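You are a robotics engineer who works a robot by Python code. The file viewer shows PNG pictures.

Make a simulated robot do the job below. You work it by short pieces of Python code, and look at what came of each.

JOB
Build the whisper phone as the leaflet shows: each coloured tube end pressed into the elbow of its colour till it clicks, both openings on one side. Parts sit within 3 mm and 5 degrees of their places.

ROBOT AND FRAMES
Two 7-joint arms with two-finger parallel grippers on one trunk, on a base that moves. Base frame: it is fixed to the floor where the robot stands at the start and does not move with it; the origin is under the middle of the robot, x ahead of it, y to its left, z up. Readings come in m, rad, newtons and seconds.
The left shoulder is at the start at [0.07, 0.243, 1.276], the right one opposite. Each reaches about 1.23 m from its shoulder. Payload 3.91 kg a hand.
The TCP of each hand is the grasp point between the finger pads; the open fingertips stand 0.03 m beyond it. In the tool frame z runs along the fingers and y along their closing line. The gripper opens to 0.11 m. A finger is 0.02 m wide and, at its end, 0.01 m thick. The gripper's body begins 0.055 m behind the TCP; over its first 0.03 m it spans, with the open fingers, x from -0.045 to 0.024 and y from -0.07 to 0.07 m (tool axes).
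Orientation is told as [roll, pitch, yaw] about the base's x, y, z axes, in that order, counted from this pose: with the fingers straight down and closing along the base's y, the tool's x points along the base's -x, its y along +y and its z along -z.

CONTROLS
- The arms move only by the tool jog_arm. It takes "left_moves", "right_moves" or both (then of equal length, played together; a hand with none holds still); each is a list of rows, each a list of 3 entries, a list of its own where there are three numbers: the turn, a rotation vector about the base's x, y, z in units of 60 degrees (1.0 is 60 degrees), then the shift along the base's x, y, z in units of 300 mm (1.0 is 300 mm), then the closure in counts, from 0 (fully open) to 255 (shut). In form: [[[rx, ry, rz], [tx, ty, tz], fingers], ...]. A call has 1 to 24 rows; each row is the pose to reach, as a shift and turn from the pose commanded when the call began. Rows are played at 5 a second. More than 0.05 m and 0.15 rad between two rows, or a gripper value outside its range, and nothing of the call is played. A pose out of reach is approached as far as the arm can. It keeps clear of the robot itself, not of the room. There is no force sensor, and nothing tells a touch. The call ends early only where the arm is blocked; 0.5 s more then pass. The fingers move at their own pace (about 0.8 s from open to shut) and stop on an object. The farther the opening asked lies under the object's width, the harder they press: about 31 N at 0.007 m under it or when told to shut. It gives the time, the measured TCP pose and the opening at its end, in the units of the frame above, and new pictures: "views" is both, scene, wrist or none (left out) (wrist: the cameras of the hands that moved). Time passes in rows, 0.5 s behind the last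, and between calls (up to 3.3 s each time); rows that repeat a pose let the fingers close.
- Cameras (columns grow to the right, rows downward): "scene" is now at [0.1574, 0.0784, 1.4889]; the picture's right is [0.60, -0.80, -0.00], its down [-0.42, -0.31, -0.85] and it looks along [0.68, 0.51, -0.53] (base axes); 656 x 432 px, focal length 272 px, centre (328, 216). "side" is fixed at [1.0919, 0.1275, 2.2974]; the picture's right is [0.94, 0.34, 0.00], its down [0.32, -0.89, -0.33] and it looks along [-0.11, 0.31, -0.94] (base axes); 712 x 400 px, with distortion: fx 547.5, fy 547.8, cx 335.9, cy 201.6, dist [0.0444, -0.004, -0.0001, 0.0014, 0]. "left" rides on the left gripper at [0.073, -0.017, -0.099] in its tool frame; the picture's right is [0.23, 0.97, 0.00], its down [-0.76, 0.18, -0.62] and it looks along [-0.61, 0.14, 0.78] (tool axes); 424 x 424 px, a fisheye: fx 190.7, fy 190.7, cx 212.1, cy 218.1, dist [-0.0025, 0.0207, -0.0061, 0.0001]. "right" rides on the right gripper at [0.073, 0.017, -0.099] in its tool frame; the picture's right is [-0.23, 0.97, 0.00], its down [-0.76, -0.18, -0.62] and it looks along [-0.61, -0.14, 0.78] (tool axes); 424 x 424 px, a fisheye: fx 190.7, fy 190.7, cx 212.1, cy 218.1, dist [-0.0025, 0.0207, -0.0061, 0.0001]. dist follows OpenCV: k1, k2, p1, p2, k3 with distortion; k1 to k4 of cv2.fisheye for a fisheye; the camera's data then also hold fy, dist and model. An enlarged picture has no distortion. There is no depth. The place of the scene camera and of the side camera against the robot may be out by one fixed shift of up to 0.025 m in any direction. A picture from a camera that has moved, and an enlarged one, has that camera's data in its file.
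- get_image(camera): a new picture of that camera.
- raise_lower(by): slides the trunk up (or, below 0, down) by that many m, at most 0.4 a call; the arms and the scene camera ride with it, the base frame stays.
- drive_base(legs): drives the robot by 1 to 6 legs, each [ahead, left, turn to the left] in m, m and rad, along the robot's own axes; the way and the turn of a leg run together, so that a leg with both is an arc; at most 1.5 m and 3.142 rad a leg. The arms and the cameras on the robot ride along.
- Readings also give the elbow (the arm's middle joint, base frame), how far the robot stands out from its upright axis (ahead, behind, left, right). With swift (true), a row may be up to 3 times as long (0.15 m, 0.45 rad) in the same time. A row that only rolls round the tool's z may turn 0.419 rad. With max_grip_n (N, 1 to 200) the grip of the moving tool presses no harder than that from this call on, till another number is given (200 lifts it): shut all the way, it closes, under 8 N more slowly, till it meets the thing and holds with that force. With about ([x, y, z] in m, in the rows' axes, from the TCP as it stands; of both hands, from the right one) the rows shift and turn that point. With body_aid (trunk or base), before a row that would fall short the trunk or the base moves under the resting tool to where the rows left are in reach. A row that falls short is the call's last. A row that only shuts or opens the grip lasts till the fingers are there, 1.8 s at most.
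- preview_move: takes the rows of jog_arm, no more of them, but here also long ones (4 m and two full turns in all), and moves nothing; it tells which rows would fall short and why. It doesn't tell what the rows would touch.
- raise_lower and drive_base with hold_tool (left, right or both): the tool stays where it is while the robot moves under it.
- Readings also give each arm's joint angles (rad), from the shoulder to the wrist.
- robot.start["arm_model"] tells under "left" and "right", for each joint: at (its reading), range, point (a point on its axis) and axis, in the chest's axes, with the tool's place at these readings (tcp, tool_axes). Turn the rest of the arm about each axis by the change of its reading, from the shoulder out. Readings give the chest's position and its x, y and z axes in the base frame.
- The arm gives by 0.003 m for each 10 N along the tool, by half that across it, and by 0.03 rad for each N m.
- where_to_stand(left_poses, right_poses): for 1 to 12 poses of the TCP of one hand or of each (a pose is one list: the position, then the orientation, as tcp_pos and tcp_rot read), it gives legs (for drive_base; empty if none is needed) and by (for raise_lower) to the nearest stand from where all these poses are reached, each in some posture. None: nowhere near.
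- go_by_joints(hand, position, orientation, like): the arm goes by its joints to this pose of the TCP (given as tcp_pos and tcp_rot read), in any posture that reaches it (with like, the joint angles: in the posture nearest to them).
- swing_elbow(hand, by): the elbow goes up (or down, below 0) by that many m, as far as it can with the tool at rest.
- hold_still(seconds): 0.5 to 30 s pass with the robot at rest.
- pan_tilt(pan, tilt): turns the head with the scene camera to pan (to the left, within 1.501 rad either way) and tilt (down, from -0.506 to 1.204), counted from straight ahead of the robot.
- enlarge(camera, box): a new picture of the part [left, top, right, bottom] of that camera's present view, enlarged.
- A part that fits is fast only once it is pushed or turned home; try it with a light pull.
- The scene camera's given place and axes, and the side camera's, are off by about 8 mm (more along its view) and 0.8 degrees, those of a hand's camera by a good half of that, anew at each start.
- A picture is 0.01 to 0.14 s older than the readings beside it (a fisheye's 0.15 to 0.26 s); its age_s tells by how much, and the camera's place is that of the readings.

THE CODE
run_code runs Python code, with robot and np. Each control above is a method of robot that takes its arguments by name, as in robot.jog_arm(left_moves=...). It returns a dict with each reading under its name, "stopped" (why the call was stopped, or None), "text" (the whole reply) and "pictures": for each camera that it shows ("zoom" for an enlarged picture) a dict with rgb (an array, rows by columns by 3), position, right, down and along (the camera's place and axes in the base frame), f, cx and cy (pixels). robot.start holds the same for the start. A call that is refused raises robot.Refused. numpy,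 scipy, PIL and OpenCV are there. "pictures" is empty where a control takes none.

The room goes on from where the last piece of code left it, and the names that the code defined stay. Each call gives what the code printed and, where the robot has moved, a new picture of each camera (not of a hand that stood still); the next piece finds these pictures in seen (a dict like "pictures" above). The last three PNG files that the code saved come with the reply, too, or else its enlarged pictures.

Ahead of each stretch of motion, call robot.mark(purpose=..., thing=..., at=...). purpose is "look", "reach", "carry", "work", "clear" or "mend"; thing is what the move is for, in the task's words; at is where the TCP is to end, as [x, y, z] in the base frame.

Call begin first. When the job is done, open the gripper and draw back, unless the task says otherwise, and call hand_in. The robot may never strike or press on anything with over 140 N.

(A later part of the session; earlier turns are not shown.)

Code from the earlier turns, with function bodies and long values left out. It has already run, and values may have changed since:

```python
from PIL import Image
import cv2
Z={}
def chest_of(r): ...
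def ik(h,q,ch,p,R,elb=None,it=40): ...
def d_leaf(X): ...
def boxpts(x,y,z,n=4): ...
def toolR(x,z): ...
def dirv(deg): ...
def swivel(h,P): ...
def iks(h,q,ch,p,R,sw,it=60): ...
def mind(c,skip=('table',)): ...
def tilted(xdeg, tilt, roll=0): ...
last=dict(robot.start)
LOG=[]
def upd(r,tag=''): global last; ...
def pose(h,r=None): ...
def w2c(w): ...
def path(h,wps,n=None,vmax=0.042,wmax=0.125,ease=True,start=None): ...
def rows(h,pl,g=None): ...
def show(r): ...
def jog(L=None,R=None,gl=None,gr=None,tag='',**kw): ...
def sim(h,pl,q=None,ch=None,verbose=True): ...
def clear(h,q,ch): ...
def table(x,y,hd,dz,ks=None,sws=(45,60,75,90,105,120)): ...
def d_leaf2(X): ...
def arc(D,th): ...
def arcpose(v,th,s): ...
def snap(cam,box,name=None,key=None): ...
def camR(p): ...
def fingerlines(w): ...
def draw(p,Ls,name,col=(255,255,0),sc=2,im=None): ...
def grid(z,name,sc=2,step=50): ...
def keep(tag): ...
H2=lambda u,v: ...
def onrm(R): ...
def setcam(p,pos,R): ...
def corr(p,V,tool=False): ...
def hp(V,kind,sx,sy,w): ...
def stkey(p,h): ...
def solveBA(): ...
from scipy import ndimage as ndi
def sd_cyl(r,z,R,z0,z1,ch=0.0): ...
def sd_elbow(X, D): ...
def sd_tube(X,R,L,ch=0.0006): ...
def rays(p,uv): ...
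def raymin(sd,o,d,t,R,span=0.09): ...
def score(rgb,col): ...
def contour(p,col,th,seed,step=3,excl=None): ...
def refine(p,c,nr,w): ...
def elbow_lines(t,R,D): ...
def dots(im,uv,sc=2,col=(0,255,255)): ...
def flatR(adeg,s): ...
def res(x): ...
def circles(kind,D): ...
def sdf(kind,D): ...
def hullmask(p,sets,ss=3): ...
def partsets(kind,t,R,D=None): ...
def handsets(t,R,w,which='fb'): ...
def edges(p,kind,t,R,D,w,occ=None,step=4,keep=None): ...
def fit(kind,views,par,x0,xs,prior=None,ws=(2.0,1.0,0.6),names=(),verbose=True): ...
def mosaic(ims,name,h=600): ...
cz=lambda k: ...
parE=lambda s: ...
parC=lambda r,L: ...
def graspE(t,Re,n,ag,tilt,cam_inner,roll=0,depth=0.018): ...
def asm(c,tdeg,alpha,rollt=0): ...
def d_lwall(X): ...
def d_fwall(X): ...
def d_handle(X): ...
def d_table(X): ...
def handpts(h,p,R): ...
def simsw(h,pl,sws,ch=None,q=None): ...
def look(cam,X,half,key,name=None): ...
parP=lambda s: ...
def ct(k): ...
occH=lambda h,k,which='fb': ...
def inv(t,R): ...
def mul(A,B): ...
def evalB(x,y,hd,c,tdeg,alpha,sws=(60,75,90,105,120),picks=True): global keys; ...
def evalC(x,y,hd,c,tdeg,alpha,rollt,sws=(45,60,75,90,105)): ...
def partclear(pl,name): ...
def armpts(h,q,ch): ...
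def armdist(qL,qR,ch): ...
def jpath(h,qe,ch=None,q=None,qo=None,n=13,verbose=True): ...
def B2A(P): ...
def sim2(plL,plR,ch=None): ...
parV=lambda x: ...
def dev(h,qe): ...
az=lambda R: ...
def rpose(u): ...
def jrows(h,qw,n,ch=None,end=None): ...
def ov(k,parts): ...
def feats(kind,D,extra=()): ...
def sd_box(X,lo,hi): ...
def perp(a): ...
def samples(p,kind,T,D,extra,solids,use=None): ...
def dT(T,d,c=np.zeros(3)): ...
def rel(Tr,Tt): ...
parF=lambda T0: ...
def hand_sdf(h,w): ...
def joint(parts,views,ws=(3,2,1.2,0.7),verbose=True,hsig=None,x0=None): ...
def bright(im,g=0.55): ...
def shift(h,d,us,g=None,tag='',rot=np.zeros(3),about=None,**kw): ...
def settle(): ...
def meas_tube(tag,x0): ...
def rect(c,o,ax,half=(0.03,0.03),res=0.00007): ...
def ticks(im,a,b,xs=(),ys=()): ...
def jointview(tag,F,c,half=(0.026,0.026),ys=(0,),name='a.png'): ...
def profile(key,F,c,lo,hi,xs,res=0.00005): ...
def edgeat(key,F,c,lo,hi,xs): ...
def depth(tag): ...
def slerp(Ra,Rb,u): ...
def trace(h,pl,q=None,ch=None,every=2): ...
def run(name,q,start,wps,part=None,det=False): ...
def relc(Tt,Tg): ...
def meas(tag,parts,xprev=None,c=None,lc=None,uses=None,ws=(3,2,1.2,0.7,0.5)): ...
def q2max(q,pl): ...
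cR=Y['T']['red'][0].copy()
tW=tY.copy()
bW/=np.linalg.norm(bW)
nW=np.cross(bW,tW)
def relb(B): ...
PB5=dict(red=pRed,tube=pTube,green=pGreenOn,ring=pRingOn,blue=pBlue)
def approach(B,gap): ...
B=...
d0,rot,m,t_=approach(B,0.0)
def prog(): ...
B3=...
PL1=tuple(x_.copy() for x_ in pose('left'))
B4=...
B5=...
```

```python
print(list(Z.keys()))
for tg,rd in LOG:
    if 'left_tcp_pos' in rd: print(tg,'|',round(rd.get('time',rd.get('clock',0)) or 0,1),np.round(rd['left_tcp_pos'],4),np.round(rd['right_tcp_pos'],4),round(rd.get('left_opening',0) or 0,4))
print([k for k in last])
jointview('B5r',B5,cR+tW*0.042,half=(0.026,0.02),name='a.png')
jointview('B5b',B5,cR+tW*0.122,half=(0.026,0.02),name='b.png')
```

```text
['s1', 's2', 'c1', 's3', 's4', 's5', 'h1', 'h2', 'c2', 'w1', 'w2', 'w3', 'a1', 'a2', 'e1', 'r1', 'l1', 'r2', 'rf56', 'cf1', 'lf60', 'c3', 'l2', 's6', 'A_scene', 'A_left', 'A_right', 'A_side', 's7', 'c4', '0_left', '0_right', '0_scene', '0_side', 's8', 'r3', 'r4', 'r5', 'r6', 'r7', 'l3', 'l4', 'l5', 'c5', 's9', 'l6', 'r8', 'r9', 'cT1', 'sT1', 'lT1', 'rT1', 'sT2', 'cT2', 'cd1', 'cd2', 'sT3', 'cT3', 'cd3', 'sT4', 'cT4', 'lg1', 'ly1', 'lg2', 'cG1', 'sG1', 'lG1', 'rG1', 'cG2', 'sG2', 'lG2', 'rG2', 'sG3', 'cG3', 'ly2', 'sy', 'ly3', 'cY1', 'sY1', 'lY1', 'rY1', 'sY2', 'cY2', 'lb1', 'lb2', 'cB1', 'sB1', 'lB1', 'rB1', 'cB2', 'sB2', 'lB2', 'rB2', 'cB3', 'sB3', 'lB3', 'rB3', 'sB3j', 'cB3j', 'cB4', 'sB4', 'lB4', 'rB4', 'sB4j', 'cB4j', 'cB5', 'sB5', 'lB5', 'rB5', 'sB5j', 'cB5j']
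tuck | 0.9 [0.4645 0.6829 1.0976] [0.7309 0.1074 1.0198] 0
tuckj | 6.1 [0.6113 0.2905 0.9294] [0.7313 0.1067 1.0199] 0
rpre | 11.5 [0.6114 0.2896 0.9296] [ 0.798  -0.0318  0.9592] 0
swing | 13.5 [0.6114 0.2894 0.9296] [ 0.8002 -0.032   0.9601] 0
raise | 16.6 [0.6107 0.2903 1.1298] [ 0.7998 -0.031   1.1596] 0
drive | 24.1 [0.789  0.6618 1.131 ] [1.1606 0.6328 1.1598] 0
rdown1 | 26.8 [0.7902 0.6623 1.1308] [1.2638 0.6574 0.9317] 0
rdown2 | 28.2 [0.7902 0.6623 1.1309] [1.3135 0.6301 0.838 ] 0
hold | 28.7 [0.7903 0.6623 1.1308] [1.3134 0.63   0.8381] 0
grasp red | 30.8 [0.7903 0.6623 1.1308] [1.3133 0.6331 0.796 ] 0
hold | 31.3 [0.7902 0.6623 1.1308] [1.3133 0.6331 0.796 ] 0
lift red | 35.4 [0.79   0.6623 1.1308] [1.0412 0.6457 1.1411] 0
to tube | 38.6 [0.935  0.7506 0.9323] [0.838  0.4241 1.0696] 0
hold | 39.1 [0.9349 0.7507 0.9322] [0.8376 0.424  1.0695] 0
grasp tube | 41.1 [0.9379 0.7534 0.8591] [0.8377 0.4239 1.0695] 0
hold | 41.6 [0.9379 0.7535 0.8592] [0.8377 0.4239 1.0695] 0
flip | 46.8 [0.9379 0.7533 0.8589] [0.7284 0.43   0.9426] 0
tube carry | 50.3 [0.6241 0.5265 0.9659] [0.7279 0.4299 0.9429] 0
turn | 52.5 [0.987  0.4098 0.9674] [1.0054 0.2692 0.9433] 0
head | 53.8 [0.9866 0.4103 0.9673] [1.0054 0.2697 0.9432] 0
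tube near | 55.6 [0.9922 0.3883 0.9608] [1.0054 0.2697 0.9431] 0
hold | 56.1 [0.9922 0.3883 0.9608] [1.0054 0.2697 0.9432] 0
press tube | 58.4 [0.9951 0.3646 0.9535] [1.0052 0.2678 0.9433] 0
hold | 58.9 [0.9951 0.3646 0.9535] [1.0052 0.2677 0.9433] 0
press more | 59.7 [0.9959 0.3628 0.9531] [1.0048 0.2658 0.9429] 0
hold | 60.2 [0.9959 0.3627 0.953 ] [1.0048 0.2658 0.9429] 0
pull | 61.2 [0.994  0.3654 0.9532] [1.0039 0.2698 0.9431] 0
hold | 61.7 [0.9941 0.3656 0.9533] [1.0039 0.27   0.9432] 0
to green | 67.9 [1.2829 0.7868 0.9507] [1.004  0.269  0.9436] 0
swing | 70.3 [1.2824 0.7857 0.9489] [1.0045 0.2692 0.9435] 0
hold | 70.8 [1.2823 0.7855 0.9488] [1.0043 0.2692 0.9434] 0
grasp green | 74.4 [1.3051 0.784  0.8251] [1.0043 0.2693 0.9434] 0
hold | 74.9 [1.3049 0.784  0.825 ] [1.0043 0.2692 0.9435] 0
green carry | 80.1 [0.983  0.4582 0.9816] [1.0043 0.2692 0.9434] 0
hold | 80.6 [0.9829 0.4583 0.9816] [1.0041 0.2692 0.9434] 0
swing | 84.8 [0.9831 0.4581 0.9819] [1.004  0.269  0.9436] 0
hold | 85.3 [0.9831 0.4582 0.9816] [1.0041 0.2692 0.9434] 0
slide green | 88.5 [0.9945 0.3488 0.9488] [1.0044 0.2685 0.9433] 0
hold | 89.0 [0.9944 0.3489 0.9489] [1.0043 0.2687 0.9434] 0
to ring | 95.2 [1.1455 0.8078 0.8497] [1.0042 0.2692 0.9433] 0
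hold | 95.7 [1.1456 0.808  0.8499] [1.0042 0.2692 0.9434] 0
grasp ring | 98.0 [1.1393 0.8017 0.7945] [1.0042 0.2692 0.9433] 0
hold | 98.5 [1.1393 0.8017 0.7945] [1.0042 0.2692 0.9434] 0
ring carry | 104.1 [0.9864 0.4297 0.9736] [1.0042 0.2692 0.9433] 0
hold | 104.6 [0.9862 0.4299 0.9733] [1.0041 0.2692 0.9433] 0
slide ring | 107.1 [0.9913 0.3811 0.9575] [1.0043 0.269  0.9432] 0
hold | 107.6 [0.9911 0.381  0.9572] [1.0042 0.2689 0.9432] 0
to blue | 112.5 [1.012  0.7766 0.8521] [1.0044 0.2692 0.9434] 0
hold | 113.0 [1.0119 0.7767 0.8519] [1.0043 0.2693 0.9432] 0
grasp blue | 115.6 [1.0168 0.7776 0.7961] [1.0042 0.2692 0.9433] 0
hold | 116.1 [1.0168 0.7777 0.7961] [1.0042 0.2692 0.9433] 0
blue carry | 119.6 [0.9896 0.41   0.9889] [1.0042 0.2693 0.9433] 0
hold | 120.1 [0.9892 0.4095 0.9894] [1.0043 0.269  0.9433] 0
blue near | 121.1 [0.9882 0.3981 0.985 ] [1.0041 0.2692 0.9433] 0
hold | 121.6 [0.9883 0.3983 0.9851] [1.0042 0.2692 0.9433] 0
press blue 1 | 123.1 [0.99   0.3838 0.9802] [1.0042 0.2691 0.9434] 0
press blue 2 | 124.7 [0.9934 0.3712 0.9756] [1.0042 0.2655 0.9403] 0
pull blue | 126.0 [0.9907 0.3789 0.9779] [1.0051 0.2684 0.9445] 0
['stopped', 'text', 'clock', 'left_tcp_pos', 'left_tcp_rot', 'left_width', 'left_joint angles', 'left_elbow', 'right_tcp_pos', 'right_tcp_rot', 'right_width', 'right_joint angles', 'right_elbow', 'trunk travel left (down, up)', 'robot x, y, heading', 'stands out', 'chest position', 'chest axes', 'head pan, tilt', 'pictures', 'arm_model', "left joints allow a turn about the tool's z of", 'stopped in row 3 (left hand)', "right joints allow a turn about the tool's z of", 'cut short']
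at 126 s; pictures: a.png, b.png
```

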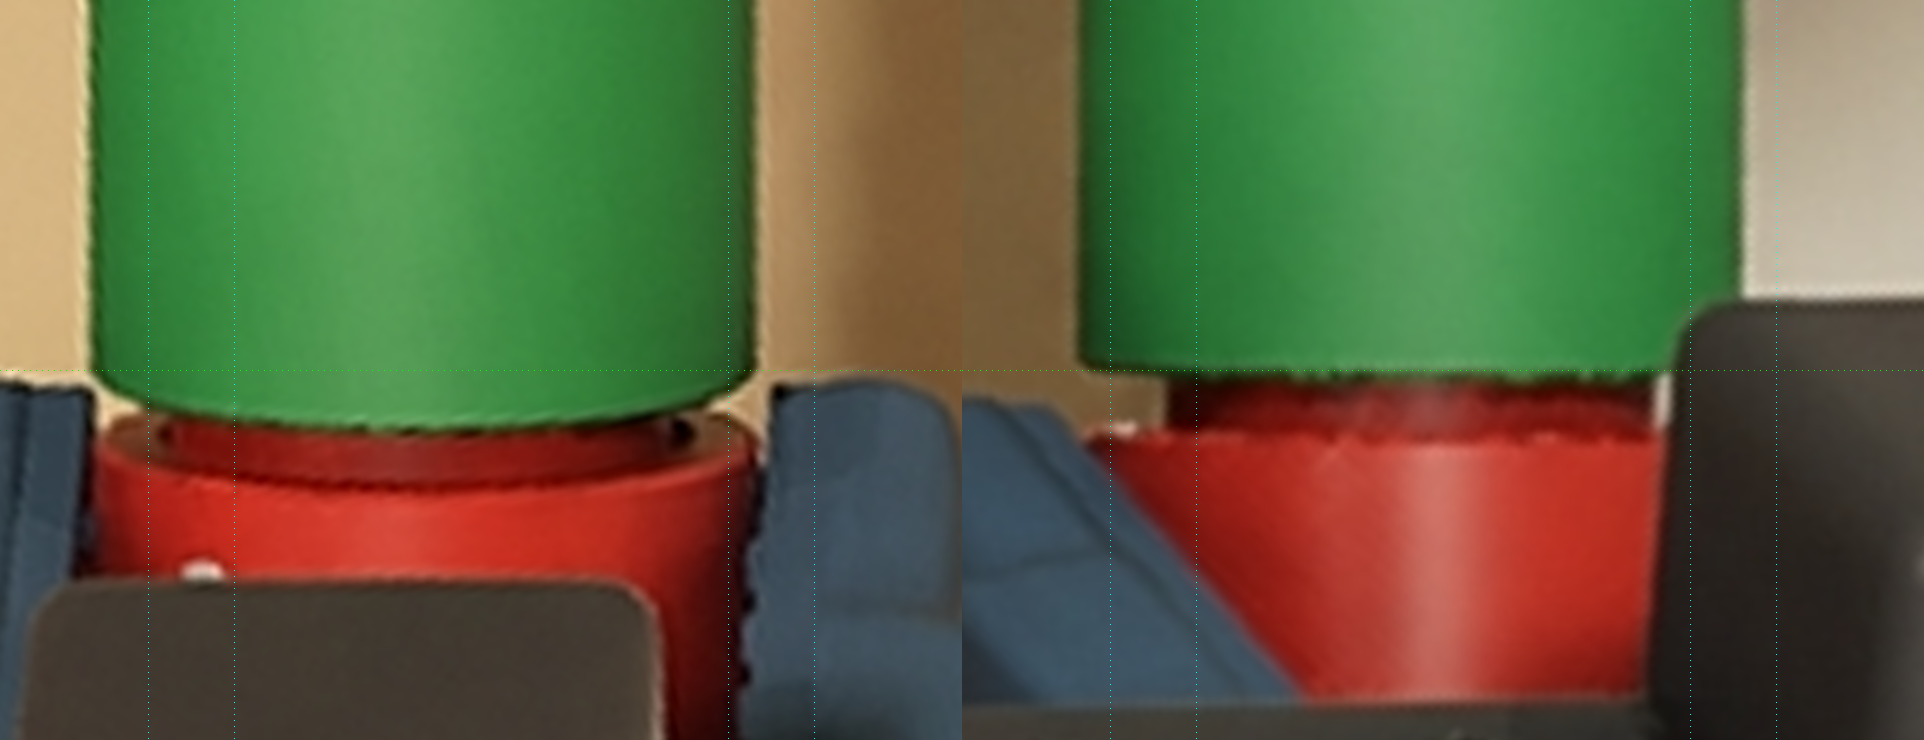

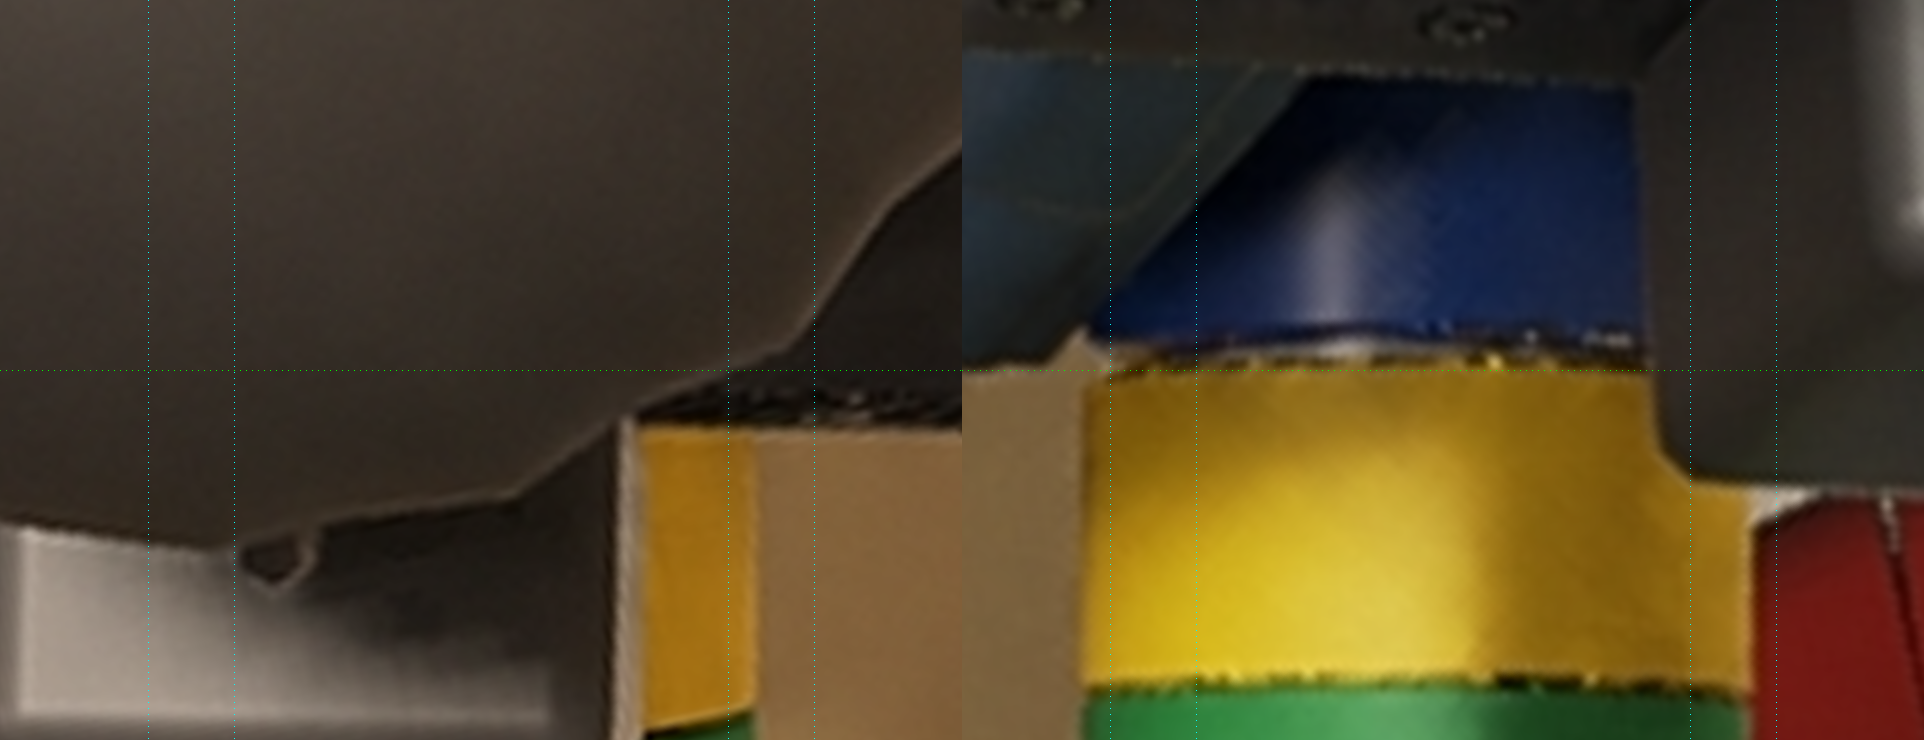

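```python
import linecache
refs=[v for k,v in B['C'].items() if v['cam']=='side'][0]
def rs(key,c,half,res):
    im,w,a,b=rect(setcam(Z[key],refs['position'],camR(refs)),c,tW,half,res=res); return im
keys=['sT1','sT2','sT3','sT4','sG1','sG3','sY2','sB2','sB3','sB4','sB5']
c_=cR+tW*0.035
ims={k:rs(k,c_,(0.035,0.022),0.0001) for k in keys}
def lab(im,t):
    im=np.ascontiguousarray(im.astype(np.uint8)).copy(); cv2.putText(im,t,(5,25),0,0.8,(255,255,0),2); im[im.shape[0]//2,::3]=(0,255,0); return im
L_=[lab(ims[k],k) for k in keys]+[np.zeros_like(ims['sT1'],dtype=np.uint8)]
Image.fromarray(np.vstack([np.hstack(L_[i:i+3]) for i in range(0,12,3)])).save('a.png')
print(ims['sT1'].shape)
```

```text
(440, 700, 3)
at 126 s; pictures: none, as the robot has not moved
```

View a.png

```text
The path a.png is not an absolute path, it should start with `/`. Maybe you meant /a.png?
```

```python
import os
print(os.getcwd())
Image.fromarray(np.vstack([np.hstack(L_[i:i+3]) for i in range(0,12,3)])).save('cmp.png')
```

```text
/workdir/runs/start0
at 126 s; pictures: none, as the robot has not moved
```

View /workdir/runs/start0/cmp.png

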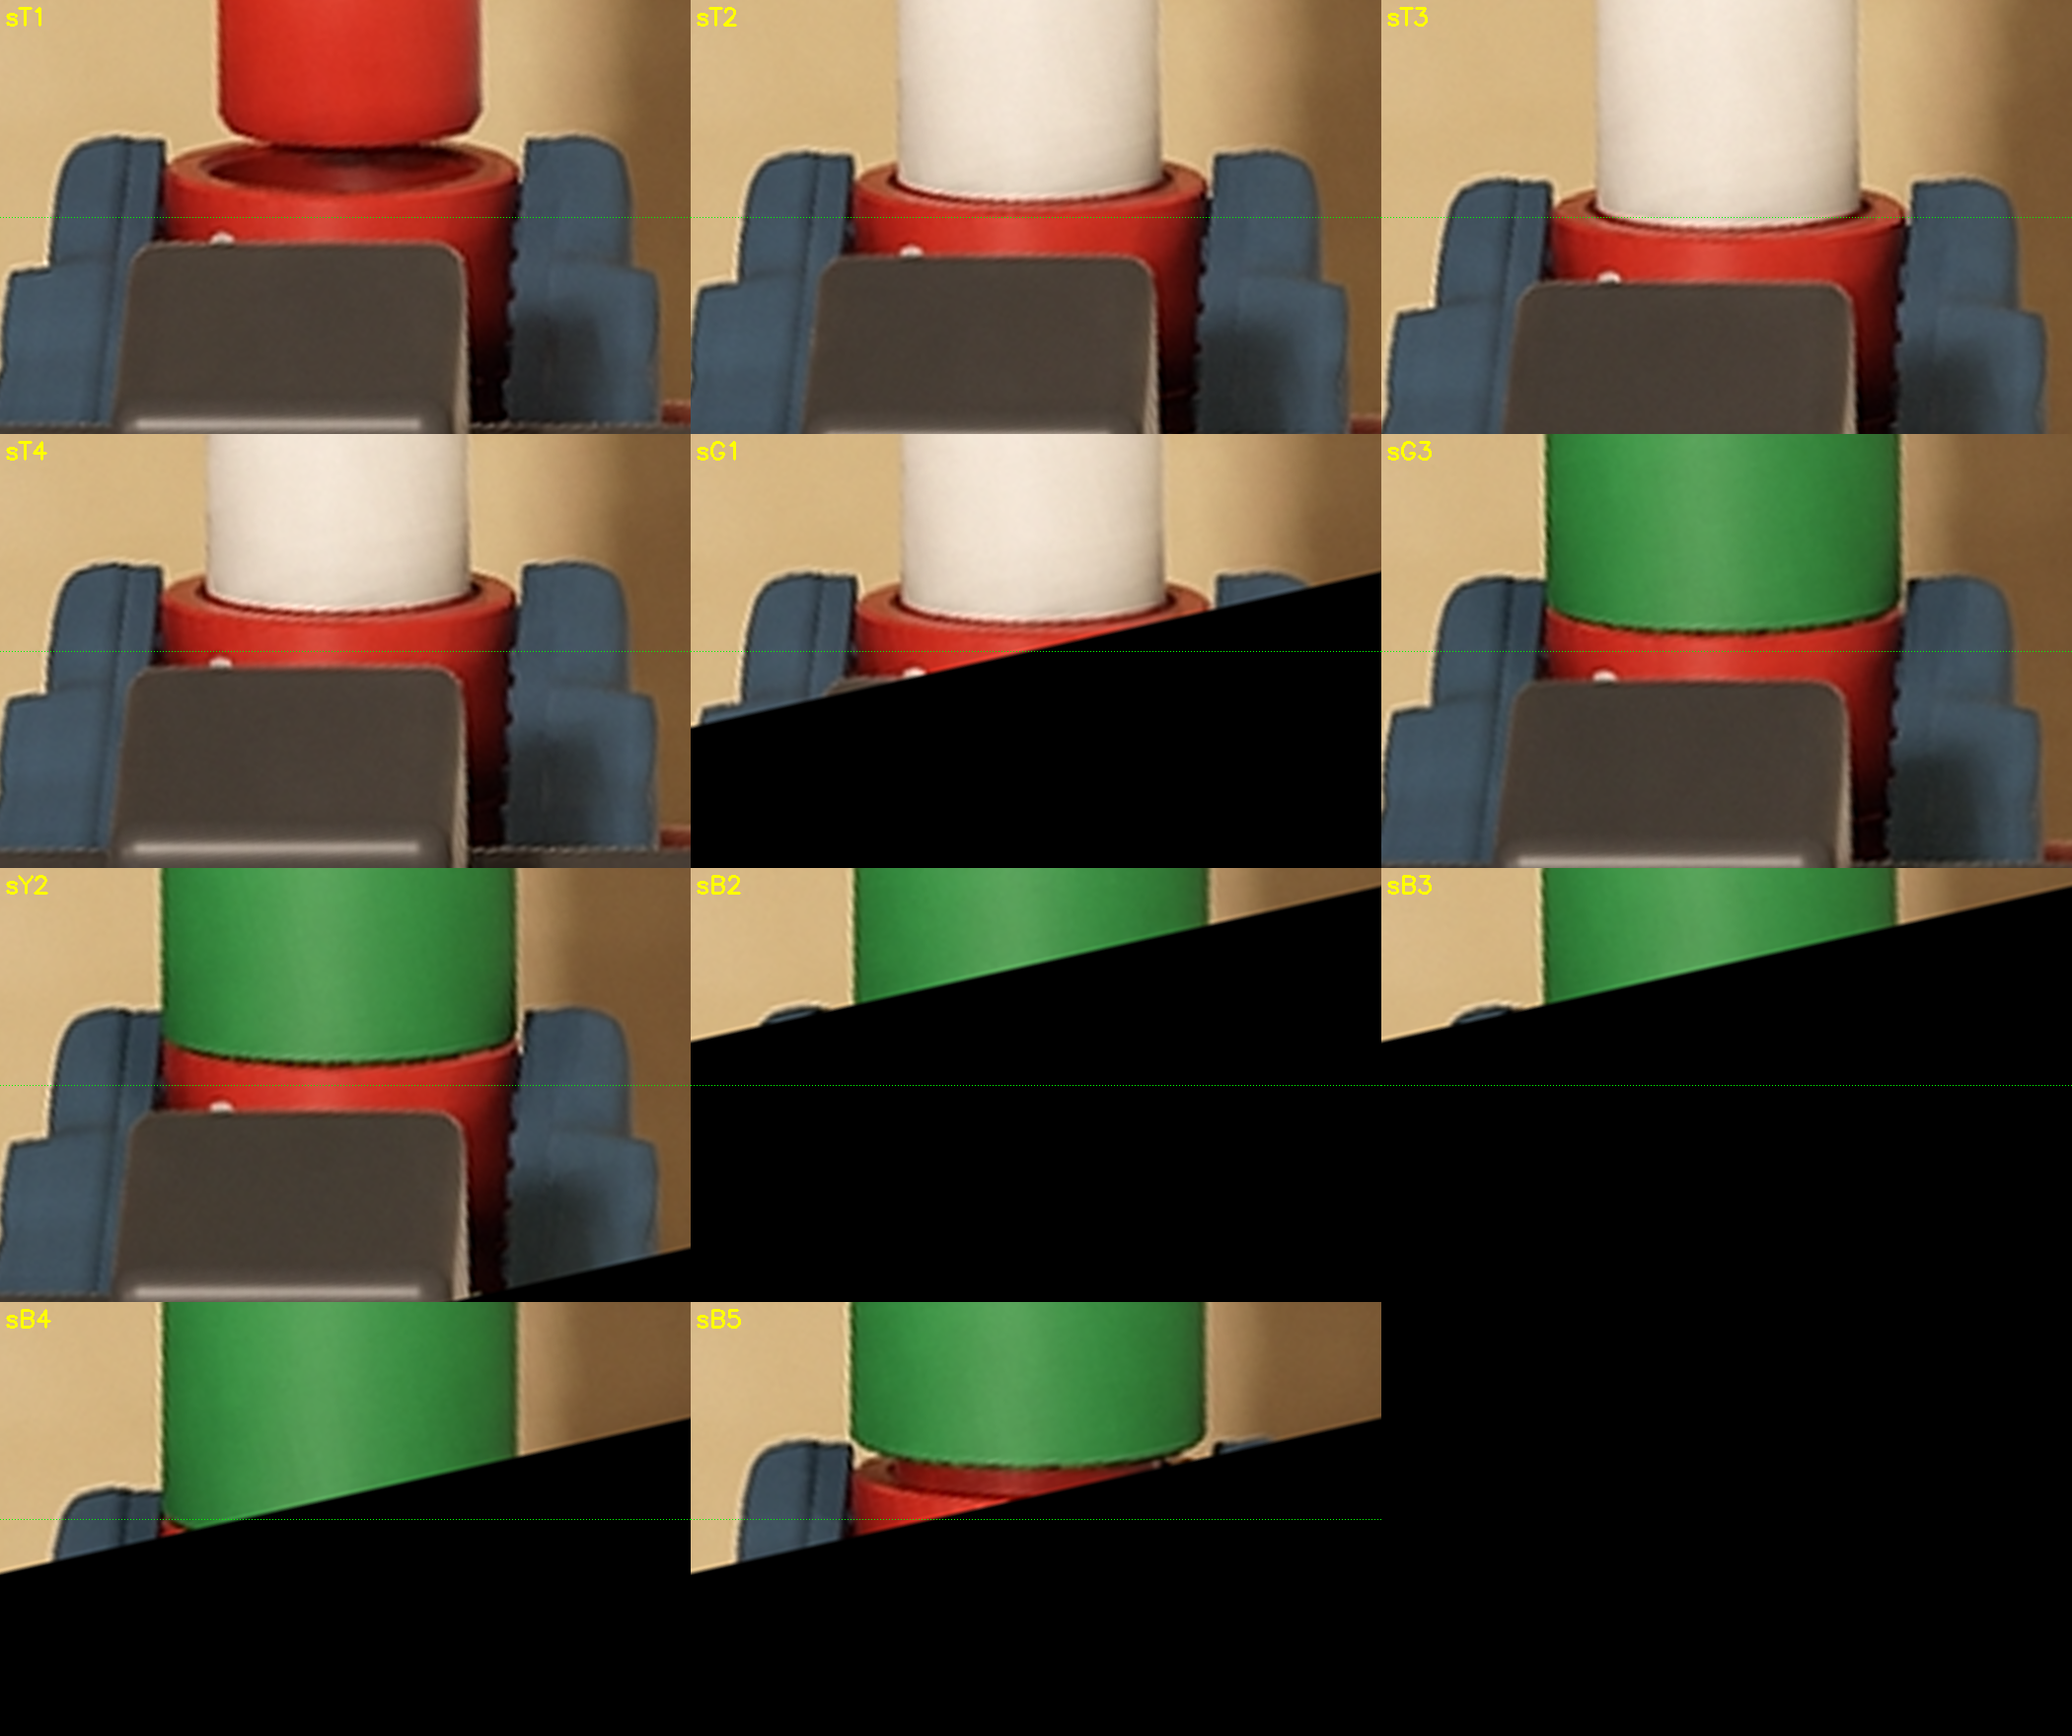

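```python
refc=[v for k,v in B['C'].items() if v['cam']=='scene'][0]
def rc(key,c,half,res):
    im,w,a,b=rect(setcam(Z[key],refc['position'],camR(refc)),c,tW,half,res=res); return im
o=[lab(rc(k,cR+tW*s,(0.024,0.016),0.00005),k) for k,s in (('cB3j',0.116),('cB4j',0.111),('cB5b',0.119),('cY2',0.116))]
Image.fromarray(np.vstack([np.hstack(o[:2]),np.hstack(o[2:])])).save('a.png')
for k in ('cB3j','cB4j','cB5b'):
    s,p=profile(k,B,cR,0.095,0.135,[(x,0.0135) for x in np.linspace(-0.004,0.004,9)],res=0.0002)
    i0=np.argmax(p[:,0]>p[:,1]); 
    print(k,'green/ring at %.2f'%(s[i0]*1e3)); print(' '.join('%.1f:%d,%d,%d'%((s[i]-s[i0])*1e3,*p[i]) for i in range(i0+75,min(len(s),i0+105),1)))
```

```text
cB3j green/ring at 103.40
15.0:199,170,54 15.2:199,170,55 15.4:199,170,56 15.6:200,171,58 15.8:201,172,62 16.0:200,172,66 16.2:195,167,70 16.4:184,157,70 16.6:172,147,72 16.8:166,144,84 17.0:167,148,104 17.2:167,153,125 17.4:159,149,134 17.6:137,132,129 17.8:109,108,115 18.0:88,90,105 18.2:78,83,104 18.4:75,81,108 18.6:75,82,112 18.8:74,82,113 19.0:73,82,114 19.2:72,81,113 19.4:70,79,112 19.6:69,78,111 19.8:67,76,109 20.0:65,75,108 20.2:63,73,105 20.4:61,71,103 20.6:58,69,101 20.8:56,66,99
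cB4j green/ring at 99.00
15.0:139,104,23 15.2:139,104,23 15.4:139,105,24 15.6:139,105,27 15.8:139,106,31 16.0:136,105,35 16.2:126,98,35 16.4:107,82,29 16.6:89,68,26 16.8:79,62,30 17.0:76,63,42 17.2:73,64,52 17.4:64,59,55 17.6:53,51,54 17.8:43,43,53 18.0:35,37,52 18.2:31,36,56 18.4:33,40,63 18.6:38,46,72 18.8:43,52,80 19.0:45,55,83 19.2:45,55,84 19.4:45,55,84 19.6:45,55,85 19.8:45,55,85 20.0:46,55,85 20.2:45,55,84 20.4:45,55,84 20.6:46,55,84 20.8:46,55,84
cB5b green/ring at 106.40
15.0:139,104,21 15.2:139,103,22 15.4:138,103,22 15.6:138,103,23 15.8:137,103,24 16.0:137,103,27 16.2:135,103,31 16.4:128,98,33 16.6:118,92,34 16.8:107,84,37 17.0:101,82,45 17.2:98,83,56 17.4:94,82,65 17.6:86,77,69 17.8:71,65,65 18.0:56,53,58 18.2:44,43,55 18.4:37,38,55 18.6:32,36,57 18.8:33,38,64 19.0:36,44,72 19.2:41,50,80 19.4:43,53,84 19.6:44,54,85 19.8:44,55,86 20.0:44,54,86 20.2:44,54,86 20.4:43,54,85 20.6:43,54,85 20.8:43,53,85
at 126 s; pictures: a.png
```

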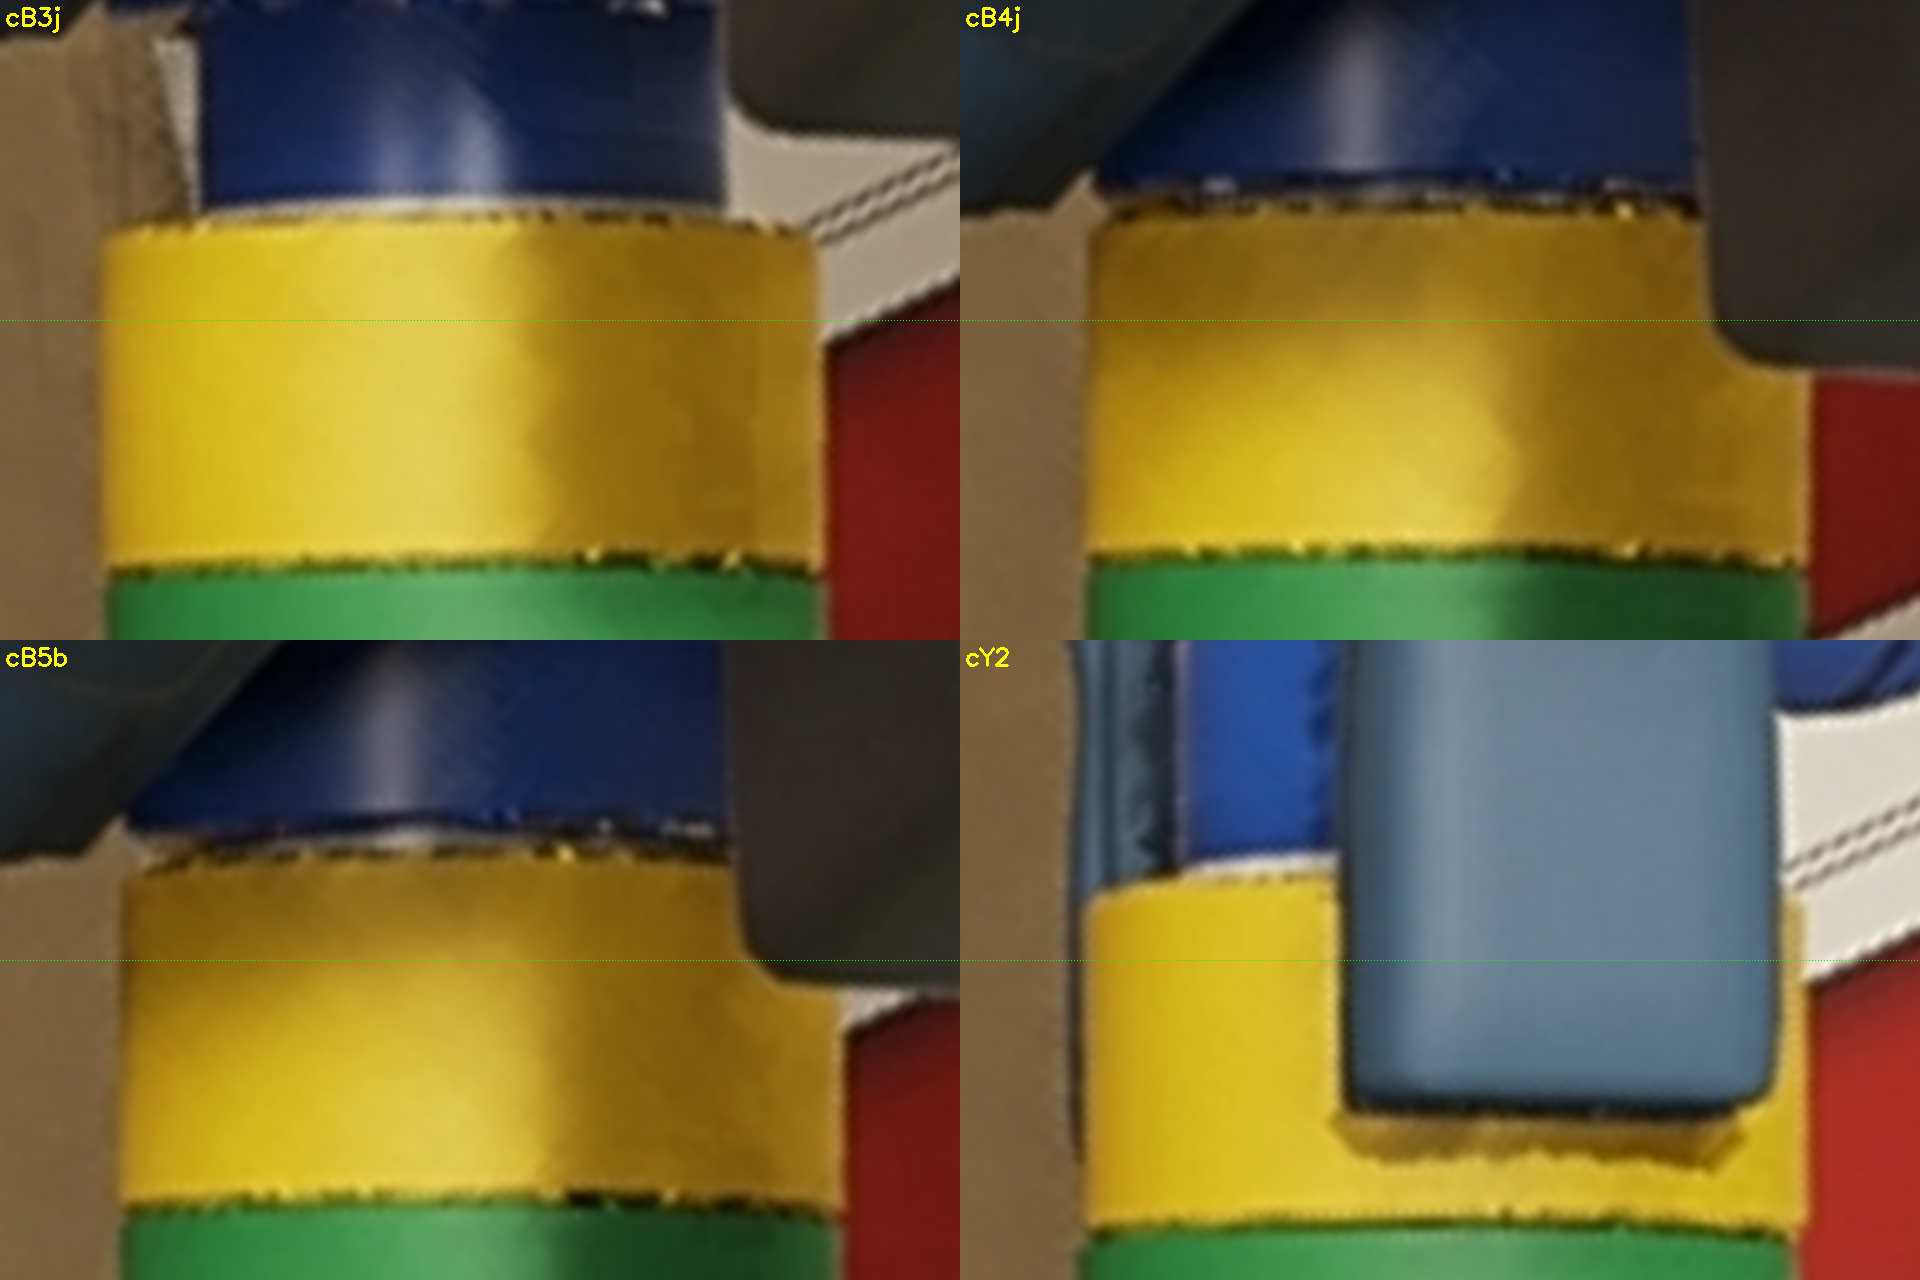

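```python
def state(tag,showit=True):
    look('side',cR+tW*0.06,0.07,'s'+tag);look('scene',cR+tW*0.085,0.06,'c'+tag)
    c_=cR+tW*0.035; im=rs('s'+tag,c_,(0.035,0.022),0.0001).astype(float)
    # finger tops (both fingers), against the table behind
    out=[]
    for x0,x1 in ((95,150),(545,595)):
        p=im[:,x0:x1,0].mean(1); g=-ndi.gaussian_filter1d(p,2,order=1); g[:80]=0;g[260:]=0; i=g.argmax(); w=np.maximum(g-0.5*g[i],0)*(np.abs(np.arange(len(g))-i)<10); out.append((w*np.arange(len(g))).sum()/w.sum()*0.1)
    s,p=profile('c'+tag,B,cR,0.02,0.14,[(x,0.018) for x in np.linspace(-0.004,0.004,9)],res=0.0001)
    print(tag,'right fingers at %.2f %.2f mm'%tuple(out))
    if showit:
        a=np.hstack([lab(im,'s'+tag),lab(rc('c'+tag,cR+tW*0.04,(0.03,0.022),0.0001),'red'),lab(rc('c'+tag,cR+tW*0.115,(0.03,0.022),0.0001),'blue')])
        STK.append(a); Image.fromarray(np.vstack(STK[-3:])).save('a.png')
    return out
STK=[]
state('M0')
robot.mark(purpose='mend',thing='red tube end back into the red elbow',at=(pose('left')[0]-t_*0.004).tolist())
r=shift('left',-t_*0.004,[0.5,1],g=255,tag='mend 1'); prog()
state('M1')
```

```text
M0 right fingers at 14.01 13.91 mm
stopped: None clock 126.6
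left [0.9917, 0.3751, 0.9777] [0.001, 0.068, -1.472] w 0.0351 q [-0.136  0.942 -0.461  2.409  0.663 -1.726 -0.84 ] elb [0.5722, 0.6323, 1.1451] sw 64.5
right [1.0043, 0.2683, 0.9443] [-0.002, -0.589, 1.694] w 0.0354 q [ 1.672 -0.216 -2.534  2.103  0.047 -0.649  1.874] elb [1.2865, 0.0204, 1.5024] sw 134.4
base [0.6879, -0.0319, 0.252] chest [0.6928, -0.0197, 1.475] [-0.922, 0.018]
left along 24.58 b 0.74 n -0.23 | right along 0.57 b -0.00 n 1.22 | closed up 24.01 rot L [ 0.5873 -0.113  -0.24  ] rot R [-0.1939  0.1679  0.1849]
M1 right fingers at 15.20 15.10 mm
at 127 s; pictures: scene, left, side, a.png
```

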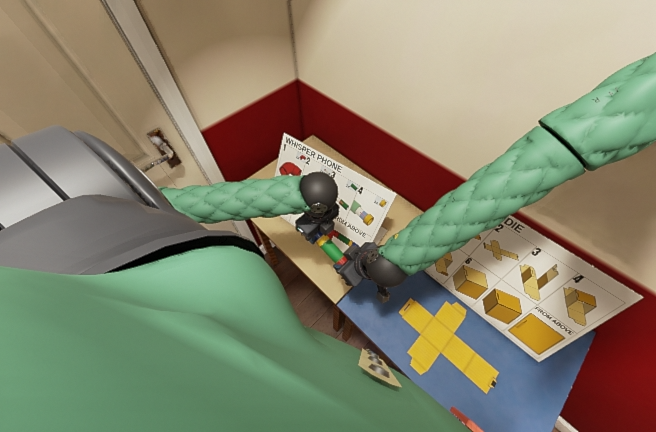

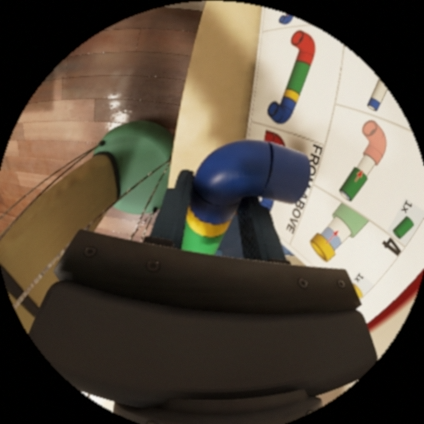

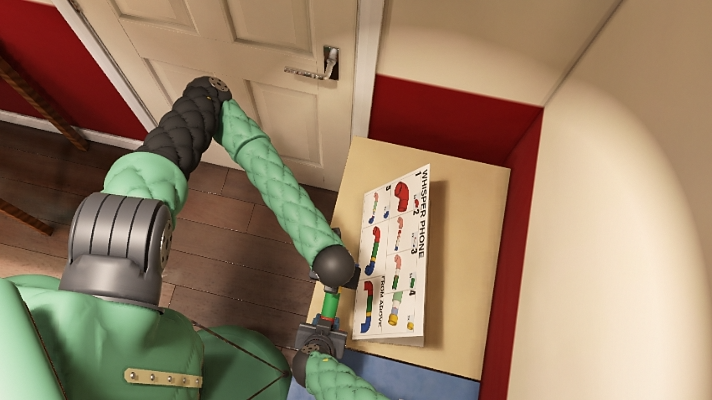

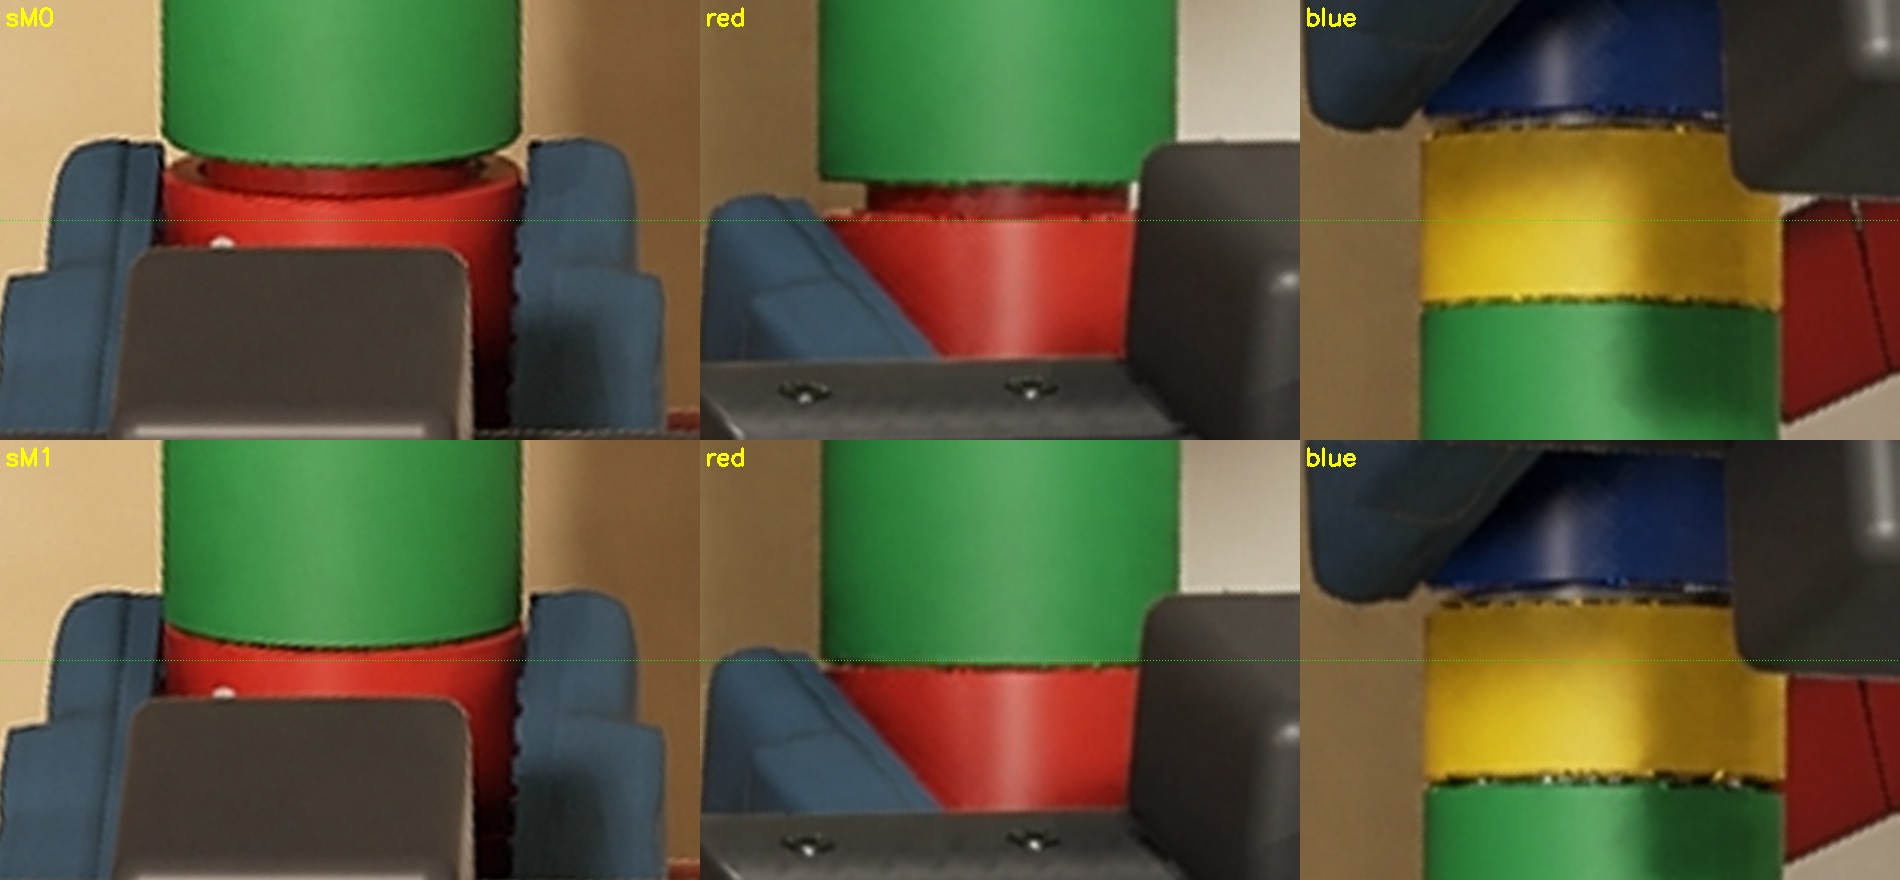

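```python
def mouths(key):
    s,p=profile(key,B,cR,0.025,0.135,[(x,0.018) for x in np.linspace(-0.003,0.006,13)],res=0.00005)
    p=ndi.gaussian_filter1d(p,2,axis=0)
    def cross(f,lo,hi,level,up):
        i=np.where((s>lo)&(s<hi))[0]; v=f[i]-level; j=np.where((v[:-1]<0)&(v[1:]>=0) if up else (v[:-1]>0)&(v[1:]<=0))[0]
        return s[i[j]]*1e3
    i0=np.argmax((p[:,1]>p[:,0]+10)); g0=s[i0]
    # red mouth: where the bright red of the elbow falls to 75 %
    rr=p[:,0]; base=np.median(rr[(s>g0-0.0075)&(s<g0-0.0055)]); rm=cross(rr,g0-0.0055,g0+0.001,0.78*base,False)[0]
    i1=i0+np.argmax(p[i0+50:,0]>p[i0+50:,1])+50; y0=s[i1]
    bb=p[:,2]; base=np.median(bb[(s>y0+0.0215)&(s<y0+0.023)]); k=(s>y0+0.0175)&(s<y0+0.0215); mn=bb[k].min(); bm=cross(bb,s[k][bb[k].argmin()],y0+0.023,(base+mn)/2,True)[0]
    print(key,'red mouth %.2f green %.2f ring %.2f blue mouth %.2f  -> mouth to mouth %.2f'%(rm,g0*1e3,y0*1e3,bm,bm-rm)); return bm-rm
for k in ('cB4','cB5','cM0','cM1'): mouths(k)
r=shift('left',-t_*0.004,[0.5,1],g=255,tag='mend 2'); prog()
state('M2'); mouths('cM2')
```

```text
cB4 red mouth 36.00 green 36.85 ring 98.60 blue mouth 117.15  -> mouth to mouth 81.15
cB5 red mouth 40.80 green 44.00 ring 106.10 blue mouth 124.90  -> mouth to mouth 84.10
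cM0 red mouth 40.80 green 44.05 ring 106.10 blue mouth 124.95  -> mouth to mouth 84.15
cM1 red mouth 39.25 green 40.10 ring 102.20 blue mouth 120.05  -> mouth to mouth 80.80
stopped: None clock 127.3
left [0.9915, 0.373, 0.9773] [0.002, 0.07, -1.471] w 0.0351 q [-0.134  0.939 -0.466  2.409  0.658 -1.731 -0.836] elb [0.5724, 0.631, 1.142] sw 64.2
right [1.0038, 0.2675, 0.9424] [-0.002, -0.589, 1.694] w 0.0354 q [ 1.672 -0.215 -2.536  2.103  0.047 -0.649  1.874] elb [1.2903, 0.0164, 1.4982] sw 134.5
base [0.6879, -0.0319, 0.252] chest [0.6928, -0.0197, 1.475] [-0.922, 0.018]
left along 26.67 b 0.31 n -0.01 | right along 1.84 b -0.59 n -0.38 | closed up 24.83 rot L [ 0.7072 -0.158  -0.1865] rot R [-0.1939  0.1679  0.1849]
M2 right fingers at 16.60 16.52 mm
cM2 red mouth 37.95 green 38.85 ring 100.65 blue mouth 119.45  -> mouth to mouth 81.50
at 127 s; pictures: scene, side, a.png
```

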